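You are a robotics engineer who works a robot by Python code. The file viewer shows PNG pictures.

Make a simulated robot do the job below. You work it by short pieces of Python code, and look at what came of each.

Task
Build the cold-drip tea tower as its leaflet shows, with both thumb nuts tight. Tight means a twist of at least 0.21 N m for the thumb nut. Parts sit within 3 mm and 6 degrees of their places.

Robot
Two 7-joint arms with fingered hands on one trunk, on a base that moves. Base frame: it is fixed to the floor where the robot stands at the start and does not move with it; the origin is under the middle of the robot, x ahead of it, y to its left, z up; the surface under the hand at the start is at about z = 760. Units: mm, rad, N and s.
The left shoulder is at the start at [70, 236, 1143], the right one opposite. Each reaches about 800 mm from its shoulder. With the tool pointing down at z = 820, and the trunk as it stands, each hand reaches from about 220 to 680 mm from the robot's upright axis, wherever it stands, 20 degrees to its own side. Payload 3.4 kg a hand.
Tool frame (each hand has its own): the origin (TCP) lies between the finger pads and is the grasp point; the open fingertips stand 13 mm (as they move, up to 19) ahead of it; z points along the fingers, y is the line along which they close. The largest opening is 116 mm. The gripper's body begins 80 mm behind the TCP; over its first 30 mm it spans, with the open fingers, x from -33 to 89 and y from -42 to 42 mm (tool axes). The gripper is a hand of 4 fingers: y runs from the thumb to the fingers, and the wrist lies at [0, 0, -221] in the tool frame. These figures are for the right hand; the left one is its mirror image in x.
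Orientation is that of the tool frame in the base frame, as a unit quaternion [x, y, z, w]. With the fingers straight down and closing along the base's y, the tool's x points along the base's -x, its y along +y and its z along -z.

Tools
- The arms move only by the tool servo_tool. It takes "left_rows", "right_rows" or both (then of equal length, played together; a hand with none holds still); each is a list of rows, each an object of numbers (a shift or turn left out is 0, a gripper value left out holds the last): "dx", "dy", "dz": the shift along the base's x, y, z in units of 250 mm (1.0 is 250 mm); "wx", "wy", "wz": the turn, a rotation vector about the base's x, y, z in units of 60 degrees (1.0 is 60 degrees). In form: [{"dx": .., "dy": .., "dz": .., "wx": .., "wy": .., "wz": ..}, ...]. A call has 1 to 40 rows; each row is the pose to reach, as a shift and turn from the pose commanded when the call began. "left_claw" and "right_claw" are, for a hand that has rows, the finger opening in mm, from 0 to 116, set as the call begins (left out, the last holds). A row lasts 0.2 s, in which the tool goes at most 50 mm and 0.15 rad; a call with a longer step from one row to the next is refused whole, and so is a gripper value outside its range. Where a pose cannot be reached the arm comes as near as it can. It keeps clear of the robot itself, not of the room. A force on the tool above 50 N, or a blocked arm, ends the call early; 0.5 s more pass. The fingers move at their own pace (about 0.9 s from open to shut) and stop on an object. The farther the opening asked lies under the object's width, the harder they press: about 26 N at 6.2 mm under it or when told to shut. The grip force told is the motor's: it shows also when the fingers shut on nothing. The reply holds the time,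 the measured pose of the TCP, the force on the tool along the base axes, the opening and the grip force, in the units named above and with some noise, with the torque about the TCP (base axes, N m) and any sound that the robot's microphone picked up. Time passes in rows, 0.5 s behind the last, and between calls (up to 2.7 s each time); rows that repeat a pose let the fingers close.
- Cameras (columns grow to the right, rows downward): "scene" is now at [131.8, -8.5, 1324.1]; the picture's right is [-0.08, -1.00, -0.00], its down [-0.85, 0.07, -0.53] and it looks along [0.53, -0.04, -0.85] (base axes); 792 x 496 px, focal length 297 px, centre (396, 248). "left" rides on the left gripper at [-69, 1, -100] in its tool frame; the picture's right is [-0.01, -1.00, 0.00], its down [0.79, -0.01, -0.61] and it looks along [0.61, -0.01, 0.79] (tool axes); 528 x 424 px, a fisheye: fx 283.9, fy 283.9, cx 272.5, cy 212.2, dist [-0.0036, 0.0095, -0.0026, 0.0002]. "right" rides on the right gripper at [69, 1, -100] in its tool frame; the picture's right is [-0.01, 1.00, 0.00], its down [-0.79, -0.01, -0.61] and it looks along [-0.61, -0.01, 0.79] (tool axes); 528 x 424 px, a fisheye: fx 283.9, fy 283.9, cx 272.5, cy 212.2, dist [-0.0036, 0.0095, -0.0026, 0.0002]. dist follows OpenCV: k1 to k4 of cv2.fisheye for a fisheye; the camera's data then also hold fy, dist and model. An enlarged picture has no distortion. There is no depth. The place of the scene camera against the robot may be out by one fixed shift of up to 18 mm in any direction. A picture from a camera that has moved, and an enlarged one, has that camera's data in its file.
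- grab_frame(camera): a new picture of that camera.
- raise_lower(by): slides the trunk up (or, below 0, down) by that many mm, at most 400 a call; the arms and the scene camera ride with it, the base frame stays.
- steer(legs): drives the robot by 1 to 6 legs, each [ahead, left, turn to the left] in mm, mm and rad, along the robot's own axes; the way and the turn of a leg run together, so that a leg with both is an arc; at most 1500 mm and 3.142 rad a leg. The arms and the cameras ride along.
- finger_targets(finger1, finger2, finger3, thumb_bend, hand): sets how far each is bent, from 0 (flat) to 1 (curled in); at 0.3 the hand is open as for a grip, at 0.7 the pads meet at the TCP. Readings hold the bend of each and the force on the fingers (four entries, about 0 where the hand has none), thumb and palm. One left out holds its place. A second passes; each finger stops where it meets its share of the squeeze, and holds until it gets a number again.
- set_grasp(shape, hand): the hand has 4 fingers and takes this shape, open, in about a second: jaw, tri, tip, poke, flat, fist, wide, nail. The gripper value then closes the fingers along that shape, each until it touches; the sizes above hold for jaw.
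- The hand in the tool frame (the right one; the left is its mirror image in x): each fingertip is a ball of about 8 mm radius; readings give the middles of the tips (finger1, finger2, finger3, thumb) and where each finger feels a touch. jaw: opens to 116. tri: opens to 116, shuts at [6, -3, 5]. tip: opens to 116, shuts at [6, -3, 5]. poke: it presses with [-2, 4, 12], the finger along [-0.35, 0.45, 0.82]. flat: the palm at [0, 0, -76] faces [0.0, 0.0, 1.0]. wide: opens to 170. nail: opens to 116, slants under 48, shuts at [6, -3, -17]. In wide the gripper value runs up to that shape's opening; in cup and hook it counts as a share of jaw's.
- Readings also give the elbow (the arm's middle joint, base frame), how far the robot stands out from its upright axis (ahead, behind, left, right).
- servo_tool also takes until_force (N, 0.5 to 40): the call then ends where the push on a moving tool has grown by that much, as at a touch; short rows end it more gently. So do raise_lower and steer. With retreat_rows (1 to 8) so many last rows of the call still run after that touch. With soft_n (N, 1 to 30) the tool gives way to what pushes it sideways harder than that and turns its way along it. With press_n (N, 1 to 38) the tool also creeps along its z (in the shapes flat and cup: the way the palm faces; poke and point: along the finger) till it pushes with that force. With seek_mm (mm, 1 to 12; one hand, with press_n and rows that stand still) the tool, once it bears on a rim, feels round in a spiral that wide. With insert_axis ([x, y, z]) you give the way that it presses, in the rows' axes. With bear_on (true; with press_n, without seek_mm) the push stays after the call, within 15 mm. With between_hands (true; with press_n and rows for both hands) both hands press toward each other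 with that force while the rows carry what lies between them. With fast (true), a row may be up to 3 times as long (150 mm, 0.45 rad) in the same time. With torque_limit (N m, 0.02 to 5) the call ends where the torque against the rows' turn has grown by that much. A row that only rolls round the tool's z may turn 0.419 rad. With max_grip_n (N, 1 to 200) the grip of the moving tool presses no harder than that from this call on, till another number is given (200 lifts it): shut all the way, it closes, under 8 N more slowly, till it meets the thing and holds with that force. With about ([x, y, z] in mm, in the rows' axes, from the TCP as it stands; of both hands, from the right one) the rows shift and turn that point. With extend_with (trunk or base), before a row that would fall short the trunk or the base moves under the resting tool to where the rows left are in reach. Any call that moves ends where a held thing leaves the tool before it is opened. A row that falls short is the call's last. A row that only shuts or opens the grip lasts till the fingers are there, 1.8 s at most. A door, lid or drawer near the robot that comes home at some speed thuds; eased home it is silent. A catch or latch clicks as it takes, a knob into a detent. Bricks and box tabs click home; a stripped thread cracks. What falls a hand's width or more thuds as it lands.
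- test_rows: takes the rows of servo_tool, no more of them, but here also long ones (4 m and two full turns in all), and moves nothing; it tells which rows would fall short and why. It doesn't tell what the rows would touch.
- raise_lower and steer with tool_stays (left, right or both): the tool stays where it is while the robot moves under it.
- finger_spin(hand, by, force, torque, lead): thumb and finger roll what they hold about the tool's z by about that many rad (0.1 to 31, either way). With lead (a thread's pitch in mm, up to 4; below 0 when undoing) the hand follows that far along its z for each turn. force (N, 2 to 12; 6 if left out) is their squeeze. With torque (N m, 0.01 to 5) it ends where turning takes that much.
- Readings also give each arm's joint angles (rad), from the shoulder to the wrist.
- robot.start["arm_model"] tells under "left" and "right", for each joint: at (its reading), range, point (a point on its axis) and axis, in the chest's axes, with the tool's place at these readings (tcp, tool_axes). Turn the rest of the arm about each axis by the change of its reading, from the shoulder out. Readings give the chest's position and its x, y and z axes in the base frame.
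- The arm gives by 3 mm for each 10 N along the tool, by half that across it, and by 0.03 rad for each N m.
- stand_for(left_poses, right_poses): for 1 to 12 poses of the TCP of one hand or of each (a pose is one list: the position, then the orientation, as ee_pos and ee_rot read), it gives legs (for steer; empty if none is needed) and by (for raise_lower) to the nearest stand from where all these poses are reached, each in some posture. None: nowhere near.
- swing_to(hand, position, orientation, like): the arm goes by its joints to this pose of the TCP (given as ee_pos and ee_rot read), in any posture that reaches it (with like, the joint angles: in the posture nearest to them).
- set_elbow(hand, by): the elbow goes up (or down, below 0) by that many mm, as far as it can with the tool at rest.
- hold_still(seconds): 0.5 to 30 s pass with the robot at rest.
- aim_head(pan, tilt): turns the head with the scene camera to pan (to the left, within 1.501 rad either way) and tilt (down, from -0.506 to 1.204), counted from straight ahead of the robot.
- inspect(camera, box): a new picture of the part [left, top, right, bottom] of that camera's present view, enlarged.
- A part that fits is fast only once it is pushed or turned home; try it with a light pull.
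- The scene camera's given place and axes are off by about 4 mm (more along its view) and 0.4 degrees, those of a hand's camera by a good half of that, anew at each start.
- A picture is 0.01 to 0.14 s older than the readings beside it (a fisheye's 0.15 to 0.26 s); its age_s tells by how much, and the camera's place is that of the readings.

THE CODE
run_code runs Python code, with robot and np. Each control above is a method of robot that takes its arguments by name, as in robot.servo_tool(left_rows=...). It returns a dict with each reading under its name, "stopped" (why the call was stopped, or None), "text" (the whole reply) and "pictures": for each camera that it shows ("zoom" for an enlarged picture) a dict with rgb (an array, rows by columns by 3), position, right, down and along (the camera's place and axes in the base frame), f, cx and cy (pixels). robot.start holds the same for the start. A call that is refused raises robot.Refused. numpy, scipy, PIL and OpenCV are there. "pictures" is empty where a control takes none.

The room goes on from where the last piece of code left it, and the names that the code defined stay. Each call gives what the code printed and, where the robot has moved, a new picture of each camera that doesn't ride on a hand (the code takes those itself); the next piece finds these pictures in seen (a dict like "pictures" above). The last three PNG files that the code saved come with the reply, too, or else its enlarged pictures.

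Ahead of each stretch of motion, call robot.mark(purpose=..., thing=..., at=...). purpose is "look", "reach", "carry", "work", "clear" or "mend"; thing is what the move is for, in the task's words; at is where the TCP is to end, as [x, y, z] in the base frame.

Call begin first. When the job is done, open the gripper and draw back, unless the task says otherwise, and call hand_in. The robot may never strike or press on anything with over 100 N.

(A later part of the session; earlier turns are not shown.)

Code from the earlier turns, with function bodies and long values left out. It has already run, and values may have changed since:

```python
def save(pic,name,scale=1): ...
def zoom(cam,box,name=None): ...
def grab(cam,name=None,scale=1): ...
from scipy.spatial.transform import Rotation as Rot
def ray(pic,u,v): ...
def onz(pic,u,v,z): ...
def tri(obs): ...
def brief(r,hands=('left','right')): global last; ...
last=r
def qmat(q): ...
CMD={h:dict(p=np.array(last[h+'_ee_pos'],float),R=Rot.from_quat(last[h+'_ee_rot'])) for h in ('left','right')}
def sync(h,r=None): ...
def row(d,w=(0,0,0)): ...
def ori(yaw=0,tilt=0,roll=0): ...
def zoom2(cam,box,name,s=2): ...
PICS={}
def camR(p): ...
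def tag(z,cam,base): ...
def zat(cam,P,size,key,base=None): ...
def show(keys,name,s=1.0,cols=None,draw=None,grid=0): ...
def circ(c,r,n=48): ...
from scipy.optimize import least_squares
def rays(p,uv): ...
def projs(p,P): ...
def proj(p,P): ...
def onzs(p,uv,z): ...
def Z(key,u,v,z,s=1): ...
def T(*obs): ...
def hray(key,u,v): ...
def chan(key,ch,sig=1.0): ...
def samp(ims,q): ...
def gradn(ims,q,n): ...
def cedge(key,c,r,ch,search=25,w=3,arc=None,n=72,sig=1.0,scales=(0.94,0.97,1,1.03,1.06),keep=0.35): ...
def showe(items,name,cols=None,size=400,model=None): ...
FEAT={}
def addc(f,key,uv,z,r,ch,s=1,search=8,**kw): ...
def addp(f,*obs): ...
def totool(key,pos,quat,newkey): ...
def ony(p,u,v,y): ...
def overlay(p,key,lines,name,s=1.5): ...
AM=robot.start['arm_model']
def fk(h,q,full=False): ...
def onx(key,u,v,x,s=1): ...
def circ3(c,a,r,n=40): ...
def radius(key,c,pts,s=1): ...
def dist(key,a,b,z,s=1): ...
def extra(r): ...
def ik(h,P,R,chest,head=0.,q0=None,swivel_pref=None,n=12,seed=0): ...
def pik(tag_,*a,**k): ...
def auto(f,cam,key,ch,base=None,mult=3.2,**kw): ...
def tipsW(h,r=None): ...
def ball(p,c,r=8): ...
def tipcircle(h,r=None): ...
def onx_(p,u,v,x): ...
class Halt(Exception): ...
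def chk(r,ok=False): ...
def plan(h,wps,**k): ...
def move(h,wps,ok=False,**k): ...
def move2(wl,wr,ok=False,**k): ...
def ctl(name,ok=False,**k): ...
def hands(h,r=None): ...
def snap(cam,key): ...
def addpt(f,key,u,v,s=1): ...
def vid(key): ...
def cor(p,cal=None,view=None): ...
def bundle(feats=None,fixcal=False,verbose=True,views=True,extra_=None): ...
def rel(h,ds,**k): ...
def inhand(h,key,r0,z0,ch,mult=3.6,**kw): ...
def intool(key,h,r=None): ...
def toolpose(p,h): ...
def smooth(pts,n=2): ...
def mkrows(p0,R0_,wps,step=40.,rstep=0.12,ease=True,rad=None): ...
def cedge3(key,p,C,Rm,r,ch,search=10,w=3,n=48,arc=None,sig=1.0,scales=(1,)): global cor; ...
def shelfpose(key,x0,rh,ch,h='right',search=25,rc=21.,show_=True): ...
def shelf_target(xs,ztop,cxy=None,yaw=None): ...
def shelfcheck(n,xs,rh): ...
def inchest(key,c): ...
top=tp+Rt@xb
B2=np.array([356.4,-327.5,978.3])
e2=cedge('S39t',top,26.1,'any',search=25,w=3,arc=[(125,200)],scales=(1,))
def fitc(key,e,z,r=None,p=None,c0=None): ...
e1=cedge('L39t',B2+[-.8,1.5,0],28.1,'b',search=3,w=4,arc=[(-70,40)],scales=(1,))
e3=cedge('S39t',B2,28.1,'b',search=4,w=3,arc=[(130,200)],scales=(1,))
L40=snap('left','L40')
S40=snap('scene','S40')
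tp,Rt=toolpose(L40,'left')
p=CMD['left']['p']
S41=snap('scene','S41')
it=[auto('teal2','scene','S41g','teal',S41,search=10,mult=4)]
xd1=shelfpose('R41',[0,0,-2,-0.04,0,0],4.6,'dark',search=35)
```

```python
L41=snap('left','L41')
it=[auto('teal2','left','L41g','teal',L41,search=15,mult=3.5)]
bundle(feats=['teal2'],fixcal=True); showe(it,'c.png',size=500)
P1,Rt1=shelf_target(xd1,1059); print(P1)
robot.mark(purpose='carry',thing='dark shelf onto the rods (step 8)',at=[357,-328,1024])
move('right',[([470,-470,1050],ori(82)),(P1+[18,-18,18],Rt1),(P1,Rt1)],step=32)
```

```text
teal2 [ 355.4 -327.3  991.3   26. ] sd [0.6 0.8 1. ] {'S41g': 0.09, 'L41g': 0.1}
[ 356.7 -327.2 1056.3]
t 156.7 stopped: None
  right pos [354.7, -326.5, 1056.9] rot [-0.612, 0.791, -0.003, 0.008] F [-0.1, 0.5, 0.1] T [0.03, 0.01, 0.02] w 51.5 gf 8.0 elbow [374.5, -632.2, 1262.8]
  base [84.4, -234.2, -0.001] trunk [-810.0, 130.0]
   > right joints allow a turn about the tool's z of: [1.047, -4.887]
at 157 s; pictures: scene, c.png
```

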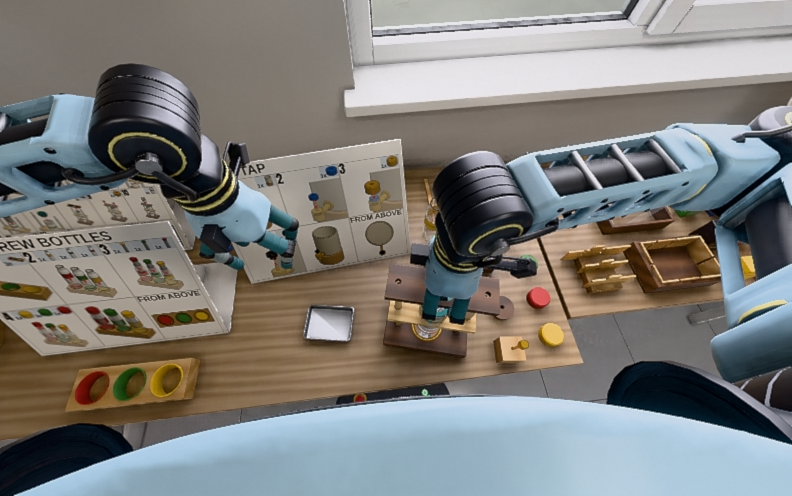

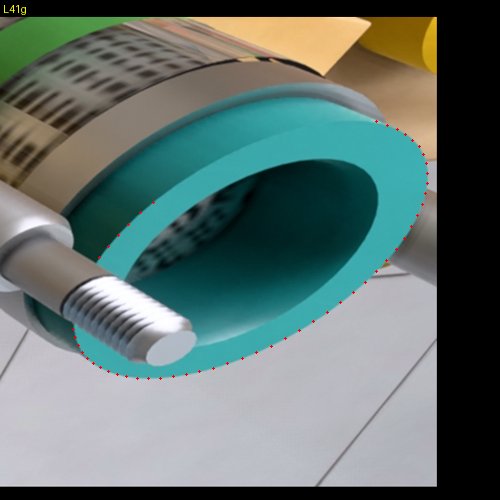

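```python
xd2=shelfcheck(42,xd1,4.7)
```

```text
R42 shelf top centre in tool [ 0.2 -0.9 -2.7] rot deg [-0.5  0.6  0. ] dr [0.06, -0.02] res 0.05
holes [ 373.4 -260.5 1058.7] [ 339.1 -392.1 1058.8] rods [ 374.4 -261.8 1040.3] [ 340.3 -393.8 1040.3]
at 157 s; pictures: a.png
```

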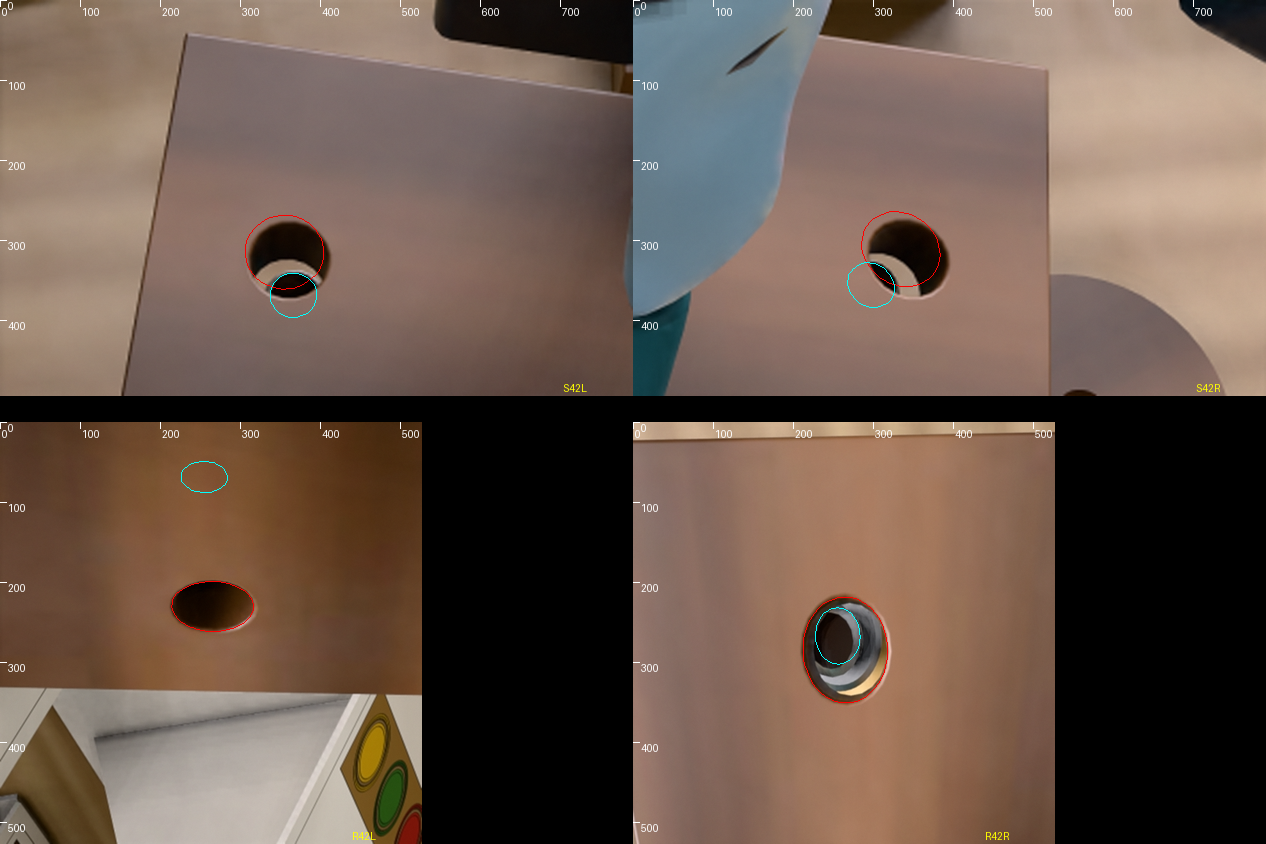

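```python
rel('right',[[1.8,-1.0,-4]],step=3)
xd3=shelfcheck(43,xd2,4.7)
L43=snap('left','L43');zat('left',[357,-328,985],70,'L43g',L43);zat('left',[374,-262,1040],50,'L43r',L43);show(['L43g','L43r'],'b.png',1.5,grid=75)
```

```text
t 158.3 stopped: None
  right pos [359.5, -328.9, 1052.1] rot [-0.612, 0.791, -0.003, 0.008] F [-0.6, 0.1, -0.3] T [0.03, -0.01, -0.02] w 51.5 gf 7.9 elbow [368.6, -633.1, 1263.0]
  base [84.4, -234.2, -0.001] trunk [-810.0, 130.0]
   > right joints allow a turn about the tool's z of: [1.047, -4.887]
R43 shelf top centre in tool [ 0.2 -0.9 -2.4] rot deg [-0.6  0.4 -0. ] dr [0.06, 0.18] res 0.06
holes [ 377.5 -261.4 1054.8] [ 343.4 -393.1 1054.6] rods [ 374.4 -261.8 1040.3] [ 340.3 -393.8 1040.3]
at 158 s; pictures: scene, a.png, b.png
```

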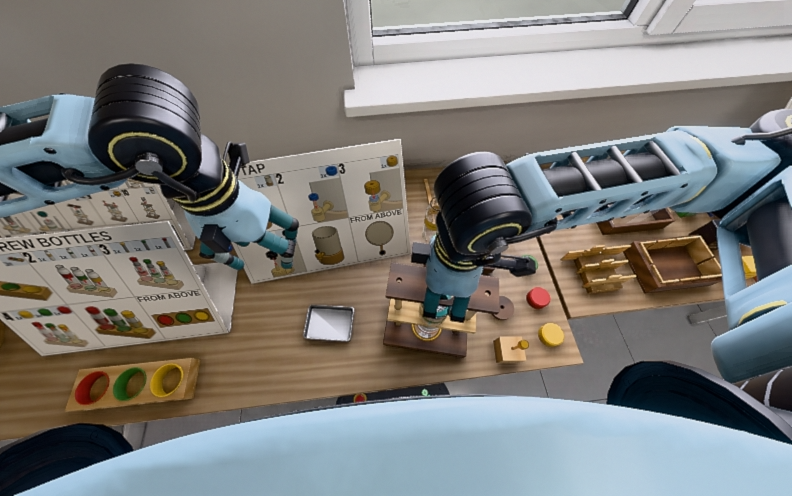

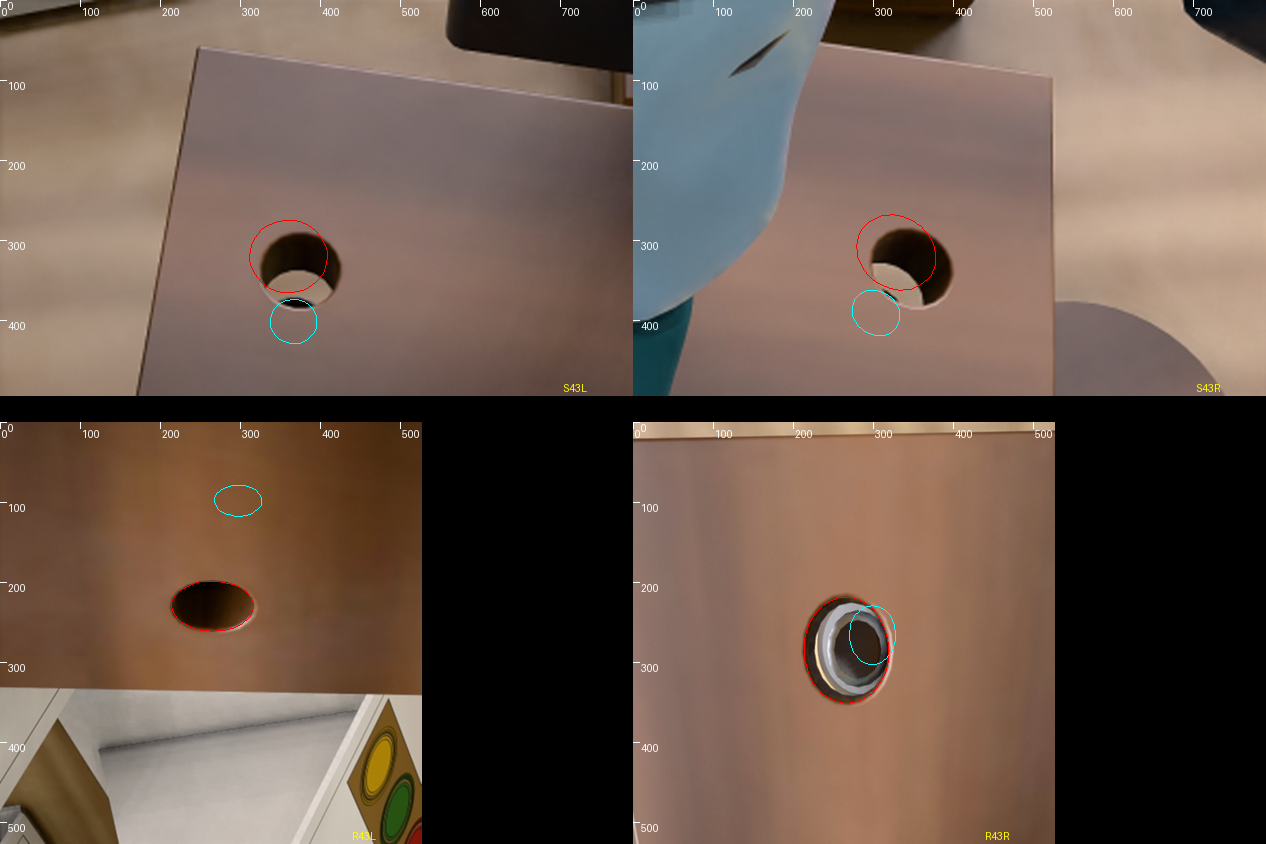

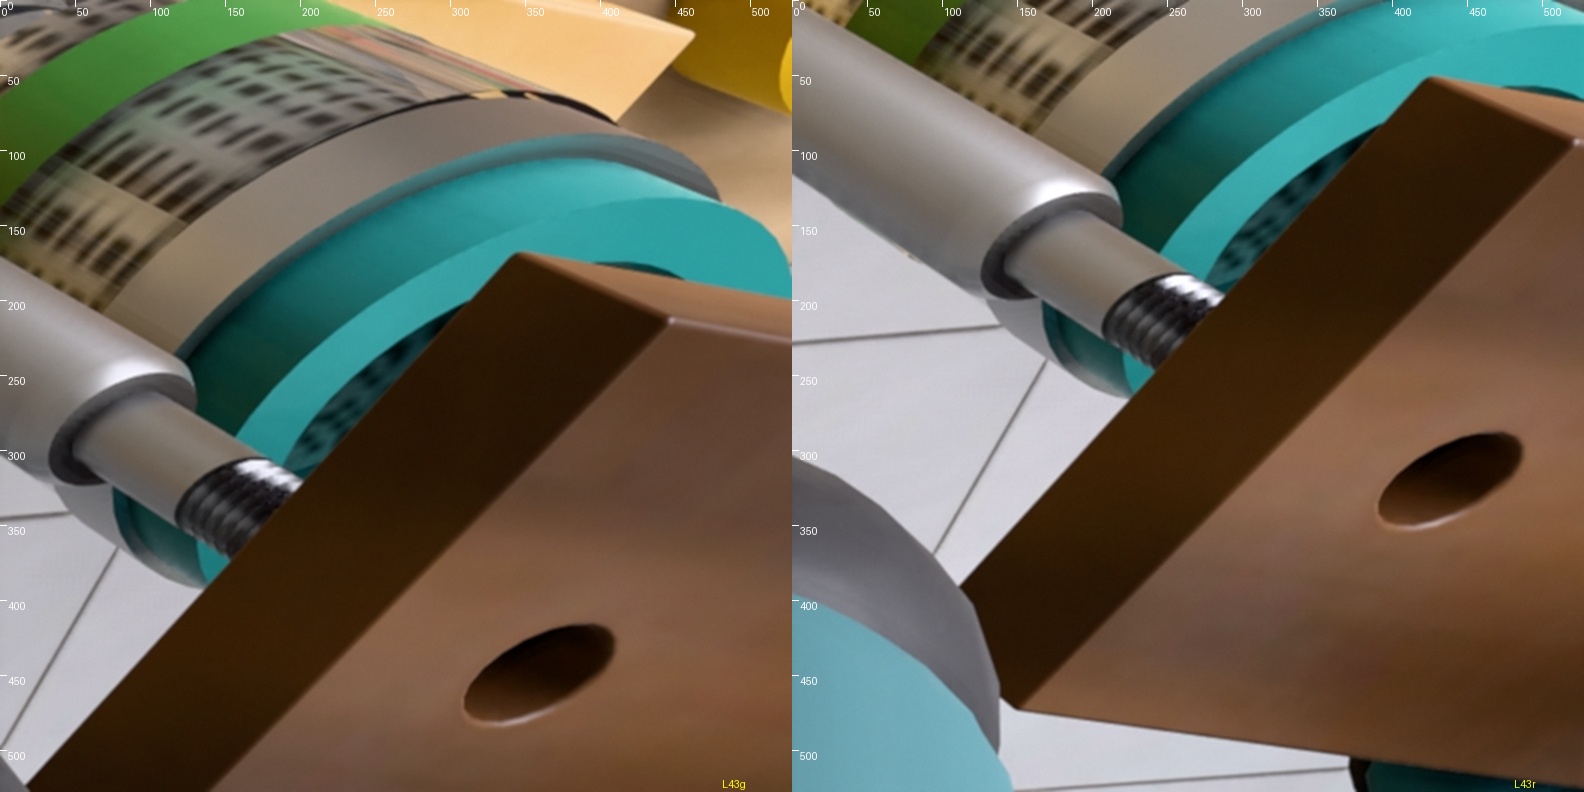

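```python
r=rel('right',[[-0.7,0.4,-1.5],[-0.7,0.4,-33]],step=3,until_force=6,ok=True,ease=False)
hands('right')
xd4=shelfcheck(44,xd3,4.7)
```

```text
t 161.4 stopped: stopped in row 12 (right hand): the force on the tool changed by as much as was asked; the commanded pose now lies on the row's line, as far along as the tool got
  right pos [358.1, -327.3, 1022.8] rot [-0.612, 0.791, -0.003, 0.008] F [0.8, 1.2, -1.0] T [0.0, -0.03, 0.02] w 51.5 gf 8.0 elbow [364.8, -635.1, 1250.1]
  base [84.4, -234.2, -0.001] trunk [-811.0, 129.0]
   > right joints allow a turn about the tool's z of: [1.047, -4.887]
   > stopped in row 12 (right hand): the force on the tool changed by as much as was asked; the commanded pose now lies on the row's line, as far along as the tool got
  right tips [[19.5, 33.2, 4.8], [-19.4, 32.7, 4.1], [-19.1, -33.7, 4.1], [19.7, -33.9, 4.4]] forces [7.4, 7.2, 7.4, 0.0, 6.9, 0.0] bend [0.53, 0.52, 0.52, 0.52] touch [[19.1, 28.4, 5.3], [-18.4, 28.4, 4.7], [-19.2, -28.4, 3.8], [18.7, -27.8, 3.4]]
R44 shelf top centre in tool [ 0.2 -0.7 -2.5] rot deg [ 0.1  0.2 -0.1] dr [0.21, 0.23] res 0.06
holes [ 375.1 -262.3 1026.3] [ 341.  -393.9 1025.5] rods [ 374.4 -261.8 1040.3] [ 340.3 -393.8 1040.3]
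at 161 s; pictures: scene, a.png
```

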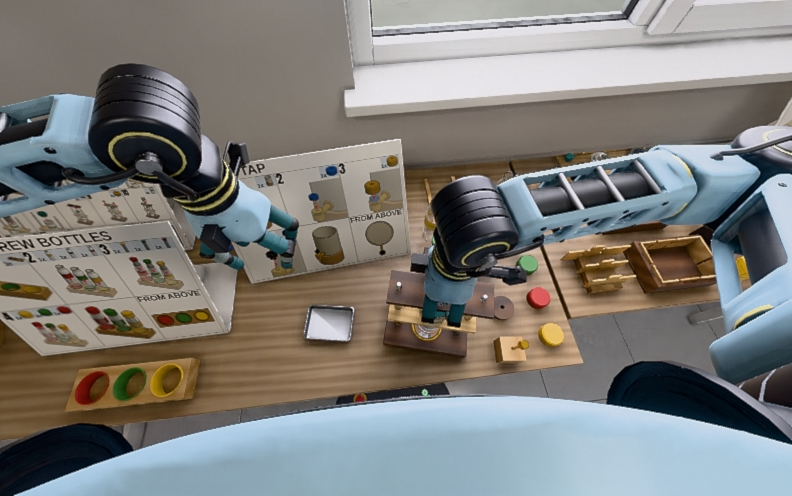

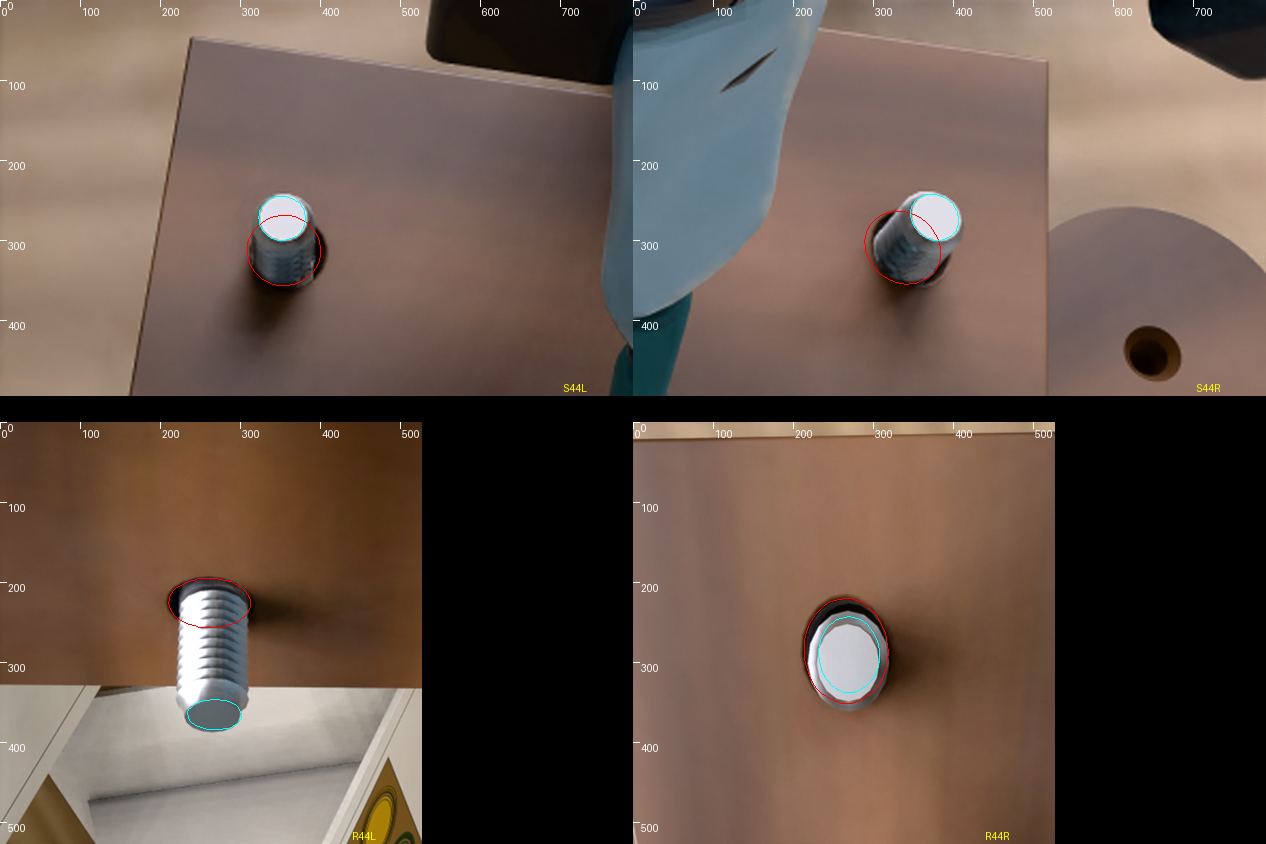

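```python
robot.mark(purpose='clear',thing='dark shelf',at=[470,-530,1100])
rel('right',[[0,0,0]],claw=70,quiet=True)
p=CMD['right']['p']
move('right',[(p+[0,0,45],None),([385,-365,1095],None),([480,-540,1100],ori(100))],step=38)
robot.mark(purpose='reach',thing='first thumb nut (step 9)',at=[788,-135,775])
ctl('set_grasp',shape='tip',hand='left'); hands('left')
rel('left',[[0,0,0]],claw=44,quiet=True); hands('left'); print(last['left_grip_width'])
L45=snap('left','L45');S45=snap('scene','S45');zat('scene',np.array(last['left_ee_pos'])+[0,0,40],260,'S45h',S45)
show(['L45','S45h'],'a.png',1)
```

```text
> right joints allow a turn about the tool's z of: [1.047, -4.887]
t 165.2 stopped: None
  right pos [480.8, -541.4, 1101.0] rot [0.766, -0.643, -0.004, -0.002] F [0.7, -0.4, 1.0] T [-0.01, -0.01, -0.01] w 69.6 gf 0.1 elbow [236.5, -727.8, 1296.5]
  base [84.4, -234.2, -0.001] trunk [-811.0, 129.0]
   > right joints allow a turn about the tool's z of: [2.269, -3.491]
t 166.1 stopped: None
  left pos [423.5, -69.8, 1099.4] rot [0.044, 0.999, -0.001, -0.001] F [-0.1, -0.5, 0.1] T [-0.03, 0.03, 0.03] w 115.7 gf 0.1 elbow [327.1, 219.1, 1306.6]
  right pos [479.8, -541.6, 1100.2] rot [0.766, -0.643, -0.004, -0.002] F [-0.1, 0.7, 0.6] T [0.01, 0.03, 0.01] w 69.6 gf 0.1 elbow [236.5, -727.8, 1296.5]
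  base [84.4, -234.2, -0.001] trunk [-811.0, 129.0]
  left tips [[-18.4, 65.4, 5.0], [18.8, 65.1, 4.9], [18.3, -65.1, 4.4], [-19.6, -65.1, 5.3]] forces [0.0, 0.1, 0.0, 0.0, 0.1, 0.1] bend [0.31, 0.31, 0.31, 0.3] touch None
   > left joints allow a turn about the tool's z of: [2.618, -3.316]
  left tips [[-19.3, 28.9, 4.4], [18.5, 28.5, 5.6], [19.1, -30.4, 4.9], [-18.5, -29.4, 4.7]] forces [0.0, 0.0, 0.0, 0.0, 0.0, 0.0] bend [0.55, 0.55, 0.55, 0.55] touch None
43.5
at 168 s; pictures: scene, a.png
```

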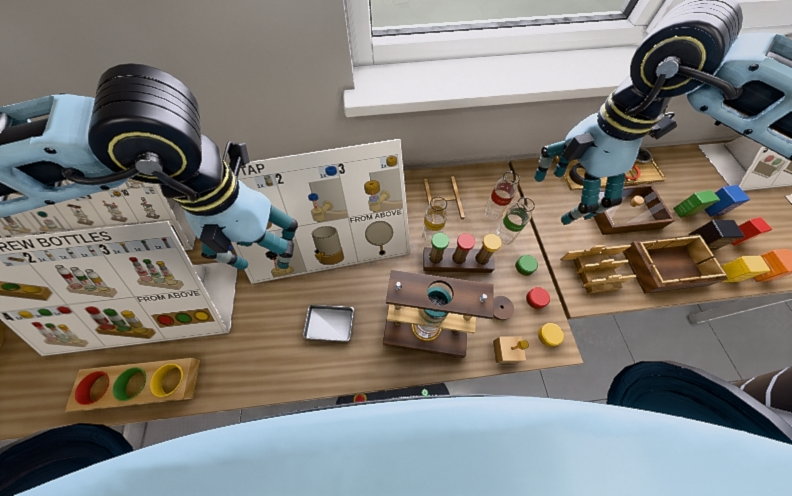

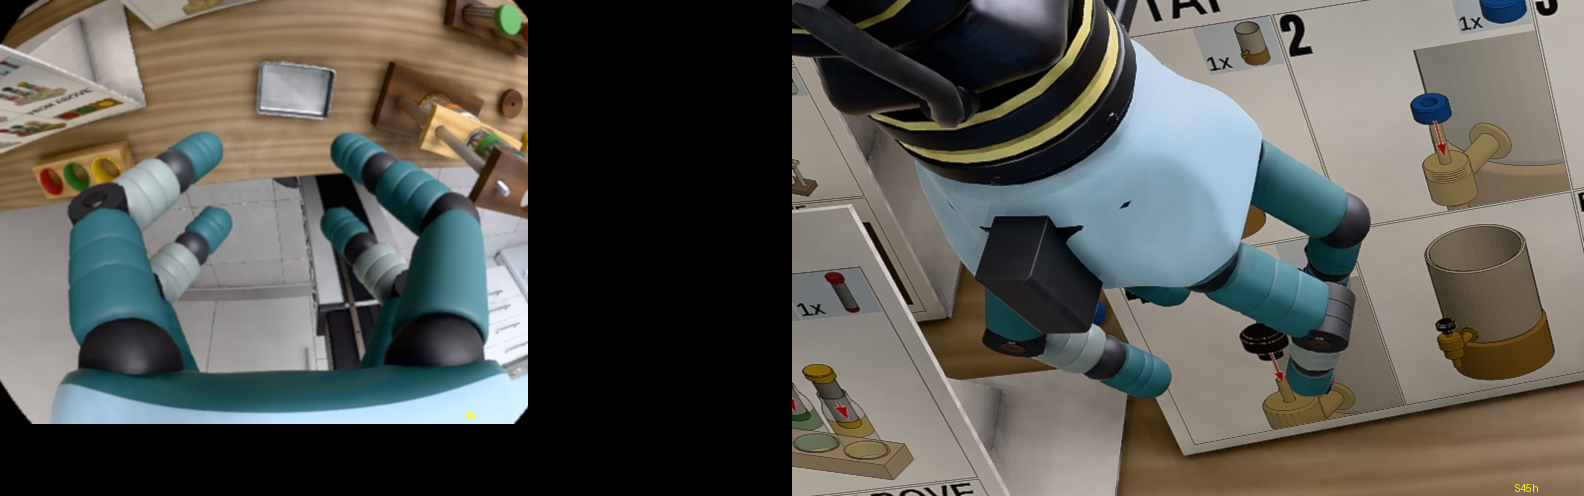

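```python
def boxd(P,c,Rm,hs):
    q=np.abs((P-c)@Rm)-hs; return np.linalg.norm(np.maximum(q,0),axis=1)+np.minimum(q.max(1),0)
def sheet(bl,br,tl,th=5):
    bl,br,tl=map(lambda a:np.array(a,float),(bl,br,tl)); u=br-bl;w=np.linalg.norm(u);u/=w;v=tl-bl;v-=u*(v@u);hh=np.linalg.norm(v);v/=hh;n=np.cross(u,v)
    if n[0]<0:n=-n
    return (bl+u*w/2+v*hh/2+n*th/2,np.c_[u,v,n],np.array([w/2,hh/2,th/2]))
I3=np.eye(3)
OB={'urn leaflet':sheet([516.7,102.1,760],[560,-318,760],[666,116.7,1024]),'bottle leaflet':sheet([386.7,568.7,760],[395.6,143.3,760],[537,571,1023]),
    'tea leaflet':sheet([631,700,760],[631,274.6,760],[784,700,1024]),
    'sill':(np.array([865,-684,1017.]),I3,np.array([50,500,15.])),'wall':(np.array([922,0,1000.]),I3,np.array([50,2000,1000.])),
    'supportR':(np.array([660,-232,820.]),Rot.from_euler('z',5.9,degrees=True).as_matrix(),np.array([75,3,60.])),
    'tower':(np.array([357,-328,900.]),Rot.from_euler('z',-14.5,degrees=True).as_matrix(),np.array([30,85,141.]))}
def cyl(c,a,r,hl,n=16):
    return np.array([p for s in np.linspace(-hl,hl,5) for p in circ3(c+a*s,a,r,n)[:-1]])
def bpts(c,Rm,hs,n=(3,3,3)):
    g=np.array(np.meshgrid(*[np.linspace(-h_,h_,k) for h_,k in zip(hs,n)])).reshape(3,-1).T; return c+g@Rm.T
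def body(h,q,chest,head,op=20):
    Rz=Rot.from_euler('z',head).as_matrix(); P,A_,pts,ax=fk(h,q,True); W=lambda x:Rz@(x+[2,0,0])+chest
    P=W(P);A_=Rz@A_;w=W(pts[5]);el=W(pts[3]);sh=W(pts[1]);a6=Rz@ax[5];a5=Rz@ax[4];a4=Rz@ax[3];b=np.cross(a5,a6);sg=-1 if h=='left' else 1
    B={'wrist':np.r_[cyl(w,a6,32,36),cyl(w,a6,10,48)],'forearm':bpts(w+a5*115,np.c_[a5,a6,b],(90,30,24),(37,3,3)),'elbow':np.r_[cyl(el,a4,45,45),bpts(w+a5*245,np.c_[a5,a6,b],(40,36,36))],
       'upper':cyl((el+sh)/2,(el-sh)/275,55,110),'neck':cyl(P-A_[:,2]*160,A_[:,2],32,32),'palm':bpts(P-A_[:,2]*103,A_,(33,42,27),(3,3,6)),
       'camera':np.r_[bpts(P+A_@[sg*76,1,-115],A_,(14,14,16)),bpts(P+A_@[-sg*40,1,-107],A_,(7,8,16))]}
    f=[]
    for sx in(-1,1):
        for sy in(-1,1):
            for y,z,r in((op,5,8),((op+44)/2,-20,10),(34+op*.36,-43,13),(38,-65,13)):
                c=P+A_@[sx*19,sy*y,z]; f+=[c+r*d for d in np.r_[I3,-I3]]
    B['fingers']=np.array(f); return B,el
def clear(h,q,chest,head,op=20,n=3):
    B,el=body(h,q,np.array(chest,float),head,op)
    d=sorted((round(float(boxd(P,*o).min())),k,ok) for k,P in B.items() for ok,o in OB.items()); return d[:n]
def ik_el(h,P,R,chest,head,q0,dz):
    """IK with the elbow dz above the shoulder-wrist line, as near as it can"""
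    Rz=Rot.from_euler('z',head).as_matrix(); Pc=Rz.T@(np.array(P,float)-np.array(chest))-np.array([2.,0,0]); Rc_=Rz.T@R.as_matrix(); lim=np.array(AM[h]['range'])
    def f(q):
        p,A,pts,ax=fk(h,q,True); u=pts[5]-pts[1];u/=np.linalg.norm(u); o=pts[3]-pts[1];o-=u*(o@u); up=np.array([0,0,1.])-u*u[2];up/=np.linalg.norm(up)
        side=np.cross(up,u)*(1 if h=='left' else -1); sw=np.arctan2(o@up,o@side)
        return np.r_[(p-Pc)/100,Rot.from_matrix(A@Rc_.T).as_rotvec(),(sw-np.radians(dz))*0.01]
    r=least_squares(f,np.clip(q0,lim[:,0]+.06,lim[:,1]-.06),bounds=(lim[:,0]+.05,lim[:,1]-.05)); return r.x,np.linalg.norm(r.fun[:6]),np.degrees(r.fun[6]*100)+dz
def tilted(yaw,fx=0,fy=0):
    """fingers down, leaning so that the wrist goes back (fx) and to the left (fy), degrees"""
    return Rot.from_rotvec(np.radians([-fy,-fx,0]))*ori(yaw)
q0=np.array([1.2,0.3,-2.0,0.9,-1.2,0.9,0.3])
for st in([232,-330,-12],[225,-290,-20]):
  for cz in(1260,1305,1340):
    for sw in(0,30,55):
        o=[]
        for N,Rr in(([787.7,-135,774],tilted(90,-3,3)),([787,-201,774],tilted(90,4,0)),([787,-201,774],tilted(90,0,16))):
            q,er,s_=ik_el('left',N,Rr,[st[0],st[1],cz],np.radians(st[2]),q0,sw); o.append((clear('left',q,[st[0],st[1],cz],np.radians(st[2]),n=1)[0],round(s_)) if er<.003 else 'far')
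        print(st,cz,sw,o)
```

```text
[232, -330, -12] 1260 0 [((3, 'forearm', 'urn leaflet'), 0), ((-3, 'wrist', 'sill'), 0), ((-1, 'forearm', 'urn leaflet'), 0)]
[232, -330, -12] 1260 30 [((16, 'wrist', 'sill'), 30), ((-3, 'wrist', 'sill'), 30), ((12, 'fingers', 'supportR'), 30)]
[232, -330, -12] 1260 55 [((16, 'wrist', 'sill'), 50), ((-3, 'wrist', 'sill'), 48), ((8, 'wrist', 'sill'), 49)]
[232, -330, -12] 1305 0 [((9, 'forearm', 'urn leaflet'), 0), ((-1, 'forearm', 'urn leaflet'), 0), ((3, 'forearm', 'urn leaflet'), 0)]
[232, -330, -12] 1305 30 [((16, 'wrist', 'sill'), 30), ((-2, 'wrist', 'sill'), 30), ((10, 'wrist', 'sill'), 30)]
[232, -330, -12] 1305 55 [((17, 'wrist', 'sill'), 54), ((-1, 'wrist', 'sill'), 50), ((7, 'wrist', 'sill'), 53)]
[232, -330, -12] 1340 0 [((15, 'forearm', 'urn leaflet'), 0), ((-2, 'forearm', 'urn leaflet'), 0), ((8, 'wrist', 'sill'), 0)]
[232, -330, -12] 1340 30 [((17, 'wrist', 'sill'), 30), ((-1, 'wrist', 'sill'), 30), ((6, 'wrist', 'sill'), 30)]
[232, -330, -12] 1340 55 [((19, 'wrist', 'sill'), 55), ((-1, 'wrist', 'sill'), 51), ((11, 'wrist', 'sill'), 55)]
[225, -290, -20] 1260 0 [((6, 'forearm', 'urn leaflet'), 0), ((-3, 'wrist', 'sill'), 0), ((-1, 'forearm', 'urn leaflet'), 0)]
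[225, -290, -20] 1260 30 [((20, 'wrist', 'sill'), 30), ((-2, 'wrist', 'sill'), 30), ((12, 'fingers', 'supportR'), 30)]
[225, -290, -20] 1260 55 [((17, 'wrist', 'sill'), 48), ((-2, 'wrist', 'sill'), 47), ((12, 'fingers', 'supportR'), 48)]
[225, -290, -20] 1305 0 [((13, 'forearm', 'urn leaflet'), 0), ((-3, 'wrist', 'sill'), 0), ((5, 'forearm', 'urn leaflet'), 0)]
[225, -290, -20] 1305 30 [((17, 'wrist', 'sill'), 30), ((-2, 'wrist', 'sill'), 30), ((12, 'fingers', 'supportR'), 30)]
[225, -290, -20] 1305 55 [((16, 'wrist', 'sill'), 53), ((-3, 'wrist', 'sill'), 50), ((7, 'wrist', 'sill'), 52)]
[225, -290, -20] 1340 0 [((16, 'wrist', 'sill'), 0), ((-2, 'wrist', 'sill'), 0), ((10, 'forearm', 'urn leaflet'), 0)]
[225, -290, -20] 1340 30 [((16, 'wrist', 'sill'), 30), ((-3, 'wrist', 'sill'), 30), ((11, 'wrist', 'sill'), 30)]
[225, -290, -20] 1340 55 [((16, 'wrist', 'sill'), 55), ((-2, 'wrist', 'sill'), 52), ((8, 'wrist', 'sill'), 55)]
at 168 s; pictures: none, as the robot has not moved
```

```python
print('leg foot',Z('S41',692,317,0),Z('S0',541,373,0),'base sides',Z('S0',323,450,235),Z('S0',464,440,235))
def leg_to(x,y,hd):
    x0,y0,h0=last['robot x, y, heading']; th=np.radians(hd)-h0; d=Rot.from_euler('z',-h0).apply([x-x0,y-y0,0])[:2]
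    V=np.eye(2) if abs(th)<1e-4 else np.array([[np.sin(th),-(1-np.cos(th))],[1-np.cos(th),np.sin(th)]])/th
    a=np.linalg.solve(V,d); return [[float(a[0]),float(a[1]),float(th)]]
lg=leg_to(230,-328,-12);print(lg)
ctl('steer',legs=lg); print(last['chest position'],last['left_joint angles'])
```

```text
leg foot [  424.7 -1756.      0. ] [ 294.6 -632.3    0. ] base sides [107.3 215.6 235. ] [  97.1 -219.5  235. ]
[[154.9264819302353, -78.13085914441226, -0.20843951023931956]]
t 170.6 stopped: None
  left pos [595.6, -238.2, 1099.3] rot [0.147, 0.989, 0.0, 0.0] F [0.4, 1.0, -0.1] T [0.0, -0.01, -0.02] w 43.9 gf 0.0 elbow [560.8, 68.1, 1305.6]
  right pos [554.1, -710.8, 1100.6] rot [-0.695, 0.719, 0.001, 0.002] F [-0.5, -0.6, -0.6] T [-0.01, -0.02, 0.01] w 69.6 gf 0.0 elbow [278.4, -844.2, 1296.3]
  base [228.5, -323.5, -0.21] trunk [-811.0, 129.0]
[233.3, -322.8, 1304.8] [1.58, 0.998, -1.515, 2.349, -1.524, 1.609, -0.305]
at 171 s; pictures: scene
```

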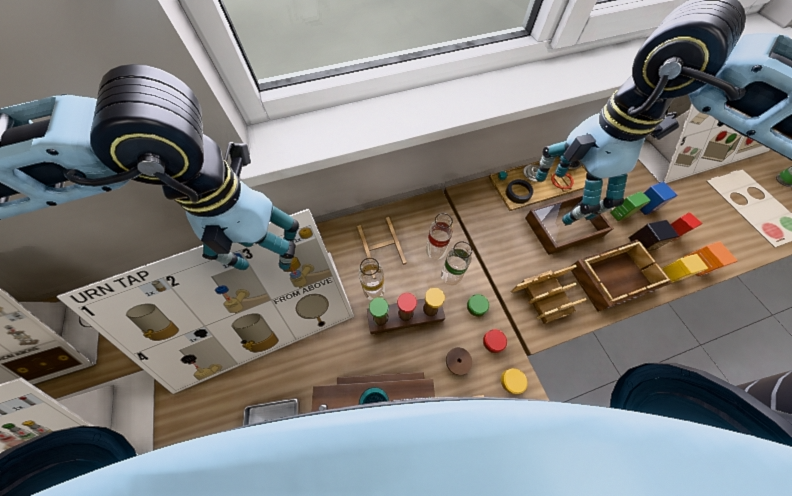

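```python
def clr(h,op=20,n=3): return clear(h,np.array(last[h+'_joint angles']),last['chest position'],last['robot x, y, heading'][2],op,n)
move('left',[([720,-160,1085],ori(50)),([788,-130,1045],ori(90)),([788,-133,860],ori(90))],claw=24,step=34)
hands('left');print(clr('left'),last['left_joint angles'],last['chest position'])
L46=snap('left','L46');show(['L46'],'a.png',1.6,draw=[(circ(FEAT[f][:3],14),'red') for f in('nut1','nut2')])
```

```text
t 176.3 stopped: None
  left pos [788.6, -131.7, 861.1] rot [0.707, -0.707, -0.001, -0.003] F [0.1, 0.1, 0.4] T [-0.01, 0.03, 0.0] w 23.0 gf 0.0 elbow [570.7, 37.0, 1224.8]
  base [228.5, -323.5, -0.21] trunk [-811.0, 129.0]
   > left joints allow a turn about the tool's z of: [3.665, -2.269]
  left tips [[-19.1, 19.5, 3.8], [19.3, 19.6, 4.6], [19.6, -20.6, 4.7], [-19.7, -19.7, 5.7]] forces [0.0, 0.0, 0.0, 0.0, 0.0, 0.0] bend [0.62, 0.62, 0.61, 0.62] touch None
[(21, 'palm', 'sill'), (26, 'camera', 'sill'), (27, 'neck', 'sill')] [1.168, 0.833, -1.681, 1.328, -1.759, 1.112, 0.763] [234.0, -324.0, 1305.0]
at 176 s; pictures: scene, a.png
```

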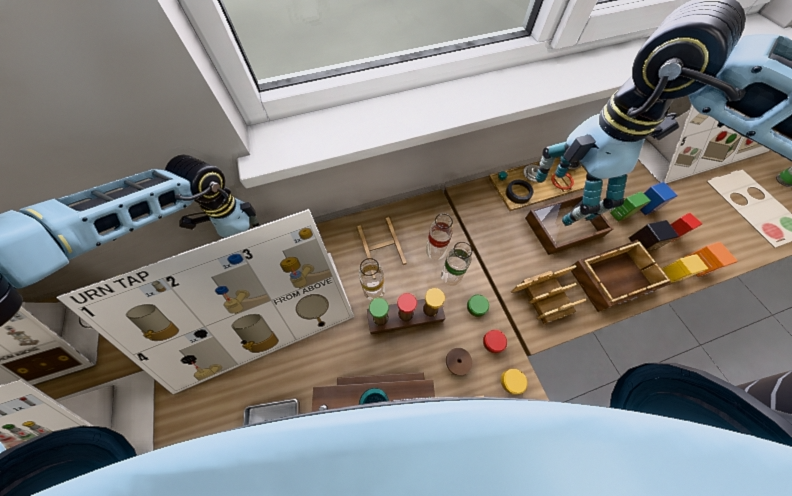

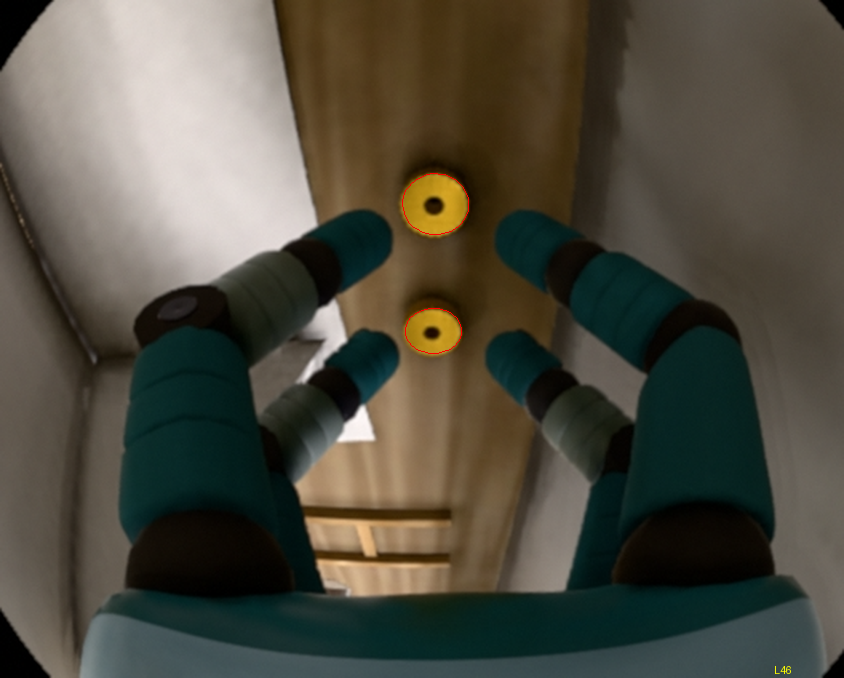

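```python
L46=snap('left','L46'); tp,Rt=toolpose(L46,'left')
it=[auto('nut1','left','L46n1','yellow',L46),auto('nut2','left','L46n2','yellow',L46)]
bundle(feats=['nut1','nut2'],fixcal=True)
n1=fitc('L46n1',it[0][1],FEAT['nut1'][2]);n2=fitc('L46n2',it[1][1],FEAT['nut2'][2]);print(n1,n2,tp)
showe(it,'a.png')
ch=last['chest position'];hd=last['robot x, y, heading'][2];q0=np.array(last['left_joint angles'])
for sw in(0,15,30,45):
    o=[]
    for Rr in(tilted(90),tilted(90,0,2),tilted(90,-2,2)):
        q,er,s_=ik_el('left',[787.7,-135,774],Rr,ch,hd,q0,sw); o.append(clear('left',q,ch,hd,n=2))
    q,er,s_=ik_el('left',[788,-133,860],ori(90),ch,hd,q0,sw); print(sw,body('left',q,np.array(ch),hd)[1],o)
```

```text
nut1 [ 787.7 -134.9  774.9   14.1] sd [0.4 0.6 0.7] {'L26nut1': 0.16, 'L2parts': 0.22, 'L46n1': 0.15}
nut2 [ 786.9 -201.7  775.    14. ] sd [0.4 0.6 0.5] {'L26nut2': 0.16, 'R26nut2': 0.18, 'L2parts': 0.36, 'L46n2': 0.16}
(array([ 787.7, -134.9,  774.9,   14.1]), 0.11) (array([ 786.9, -201.8,  775. ,   14.1]), 0.16) [ 790.6 -131.5  861.5]
0 [ 563.6   35.  1201.2] [[(2, 'forearm', 'urn leaflet'), (20, 'wrist', 'sill')], [(3, 'forearm', 'urn leaflet'), (23, 'wrist', 'sill')], [(7, 'forearm', 'urn leaflet'), (15, 'wrist', 'sill')]]
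15 [ 581.4   28.6 1236.6] [[(13, 'forearm', 'urn leaflet'), (20, 'wrist', 'sill')], [(13, 'forearm', 'urn leaflet'), (24, 'wrist', 'sill')], [(15, 'wrist', 'sill'), (18, 'forearm', 'urn leaflet')]]
30 [ 597.3   12.2 1269.7] [[(20, 'wrist', 'sill'), (21, 'forearm', 'urn leaflet')], [(21, 'forearm', 'urn leaflet'), (23, 'wrist', 'sill')], [(15, 'wrist', 'sill'), (26, 'forearm', 'urn leaflet')]]
45 [ 610.2  -13.  1298. ] [[(20, 'wrist', 'sill'), (27, 'forearm', 'urn leaflet')], [(21, 'wrist', 'sill'), (28, 'forearm', 'urn leaflet')], [(14, 'wrist', 'sill'), (29, 'fingers', 'wall')]]
at 176 s; pictures: a.png
```

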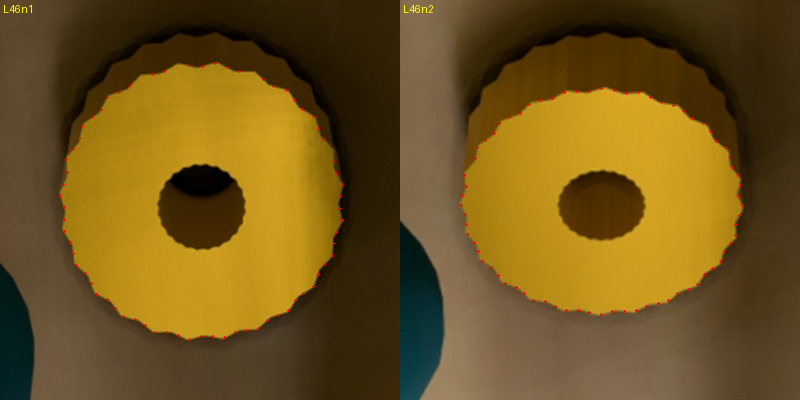

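```python
print('nut side',[(z,round(float(np.linalg.norm(Z('L46n2',*(it[1][1][it[1][1][:,1].argmin()]),775)[:2]-n2[0][:2])),1)) for z in(775,)])
for z in(761,762,763,764):
    e=cedge('L46n2',np.r_[n2[0][:2],z],14.1,'yellow',search=0,w=12,arc=[(50,130)]); print(z,fitc('L46n2',e,z,14.1,c0=n2[0]))
ctl('set_elbow',hand='left',by=70)
tp=toolpose(grab('left')|{'R0':camR(grab('left'))},'left')[0]; print(tp)
rel('left',[np.array([787.7,-134.9,800])-tp],step=20)
print(clr('left'))
```

```text
nut side [(775, 14.3)]
761 (array([ 785.3, -201.4,  761. ,   14.1]), 0.04)
762 (array([ 787. , -203.4,  762. ,   14.1]), 0.06)
763 (array([ 786.9, -203. ,  763. ,   14.1]), 0.15)
764 (array([ 786.9, -202.4,  764. ,   14.1]), 0.14)
t 177.7 stopped: None
  left pos [787.6, -132.3, 859.9] rot [0.707, -0.707, -0.001, -0.003] F [-0.4, -0.8, -0.6] T [0.0, 0.0, -0.01] w 23.0 gf 0.1 elbow [601.4, -2.5, 1289.6]
  right pos [554.4, -710.9, 1100.5] rot [-0.695, 0.719, 0.001, 0.002] F [-0.3, -0.3, 0.7] T [0.02, -0.03, 0.01] w 69.6 gf 0.0 elbow [276.1, -842.5, 1296.2]
  base [228.5, -323.5, -0.21] trunk [-811.0, 129.0]
[ 790.6 -133.2  860.3]
t 179.1 stopped: None
  left pos [785.3, -134.0, 799.5] rot [0.707, -0.707, -0.001, -0.002] F [-0.9, 0.2, -0.5] T [0.0, -0.01, -0.03] w 23.0 gf 0.0 elbow [596.7, -11.7, 1235.1]
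  base [228.5, -323.5, -0.21] trunk [-811.0, 129.0]
   > left joints allow a turn about the tool's z of: [3.665, -2.269]
[(23, 'wrist', 'sill'), (27, 'neck', 'sill'), (31, 'fingers', 'wall')]
at 179 s; pictures: scene
```

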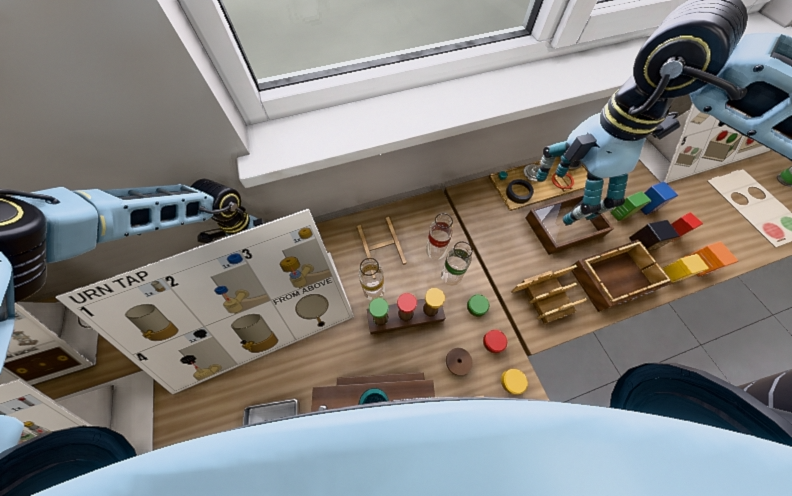

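```python
import inspect as _i
p=snap('left','L47')
print(toolpose(p,'left') if p is not None else None)
print({k:last[k] for k in last if k not in('text','pictures')})
print(FEAT.keys())
show(['L47'],'a.png',2)
```

```text
(array([ 787.9, -133.1,  801.9]), array([[-0., -1., -0.],
       [-1.,  0.,  0.],
       [-0.,  0., -1.]]))
{'stopped': None, 'time': 179.1, 'left_ee_pos': [785.3, -134.0, 799.5], 'left_ee_rot': [0.707, -0.707, -0.001, -0.002], 'left_wrist_force': [-0.9, 0.2, -0.5], 'left_torque': [0.0, -0.01, -0.03], 'left_grip_width': 23.0, 'left_gripper_force': 0.0, 'left_shape': 'tip', 'left_bend': [0.62, 0.62, 0.61, 0.62], 'left_finger forces': [0.1, 0.0, 0.0, 0.0, 0.0, 0.1], 'left_fingertips': [[-19.1, 19.5, 3.8], [19.3, 19.6, 4.6], [19.6, -20.6, 4.7], [-19.7, -19.7, 5.7]], 'left_joint angles': [1.337, 0.634, -2.21, 1.14, -1.408, 0.787, 0.712], 'left_elbow': [596.7, -11.7, 1235.1], 'right_ee_pos': [554.4, -711.0, 1100.4], 'right_ee_rot': [-0.695, 0.719, 0.001, 0.002], 'right_wrist_force': [-0.5, 0.7, 0.2], 'right_torque': [0.0, 0.03, -0.01], 'right_grip_width': 69.6, 'right_gripper_force': 0.0, 'right_shape': 'jaw', 'right_bend': [0.46, 0.46, 0.46, 0.46], 'right_finger forces': [0.0, 0.1, 0.0, 0.1, 0.0, 0.0], 'right_fingertips': [[19.2, 43.1, 5.0], [-18.0, 43.6, 4.7], [-18.4, -43.5, 5.2], [19.4, -43.4, 4.9]], 'right_joint angles': [1.351, 1.365, -1.271, 2.126, -1.562, 1.663, 0.579], 'right_elbow': [276.2, -843.5, 1295.6], "left joints allow a turn about the tool's z of": [3.665, -2.269], 'trunk travel left (down, up)': [-811.0, 129.0], 'robot x, y, heading': [228.5, -323.5, -0.21], 'stands out': [565.0, 263.0, 452.0, 566.0], 'chest position': [235.1, -324.5, 1303.4], 'chest axes': [[0.9781, -0.2079, -0.0027], [0.2079, 0.9781, 0.0004], [0.0026, -0.0009, 1.0]], 'head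 pan, tilt': [-0.101, 1.1]}
dict_keys(['ring', 'teal', 'basket', 'white', 'orange', 'blue', 'lid', 'rodL', 'rodR', 'NL', 'FL', 'lidhole', 'needle', 'lsR', 'dsR', 'dsC', 'bottlesTR', 'white2', 'shL', 'shR', 'carafe', 'funnel', 'lsNR', 'lsFR', 'lsFL', 'lsNL', 'lsL', 'dsL', 'oolong', 'ls_c', 'green', 'nut1', 'nut2', 'nut1h', 'nut2h', 'greenjet', 'green2', 'basket2', 'teal2'])
at 179 s; pictures: a.png
```

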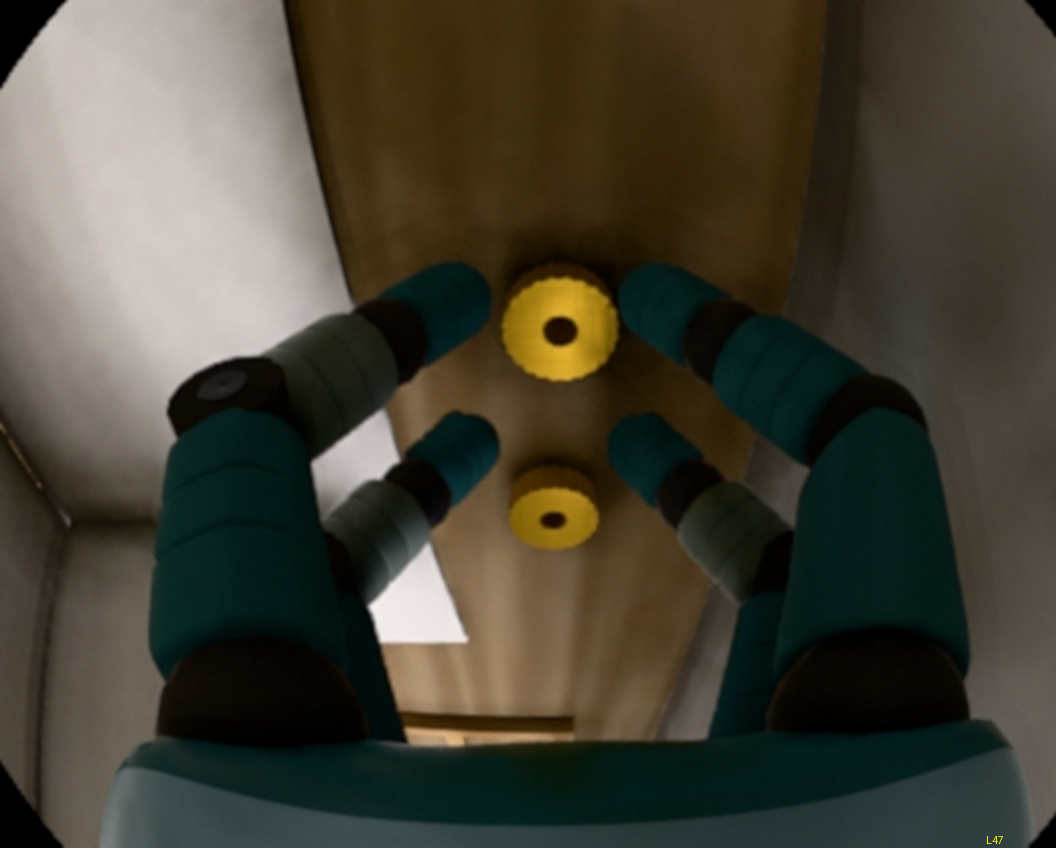

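```python
for r0 in [14]:
    xyz,(k,e)=inhand('left','L47n',14,27,'yellow')
    print(xyz)
    print(fitc(k,e,775,None))
    print(fitc(k,e,774,None))
showe([(k,e)],'a.png',size=700)
print(CMD['left'])
print(clr('left'))
```

```text
in hand [ 5.8 -0.7 34.6] res 0.15 tips circle (array([ 0.3, -0.5]), np.float64(27.778173977456785))
[ 5.8 -0.7 34.6]
(array([ 788.1, -134.7,  775. ,   13. ]), 0.16)
(array([ 788.1, -135.2,  774. ,   13.1]), 0.16)
{'p': array([ 784.7, -134. ,  799.6]), 'R': Rotation.from_matrix(array([[ 0., -1.,  0.],
                            [-1.,  0.,  0.],
                            [-0., -0., -1.]]))}
[(23, 'wrist', 'sill'), (27, 'neck', 'sill'), (31, 'fingers', 'wall')]
at 179 s; pictures: a.png
```

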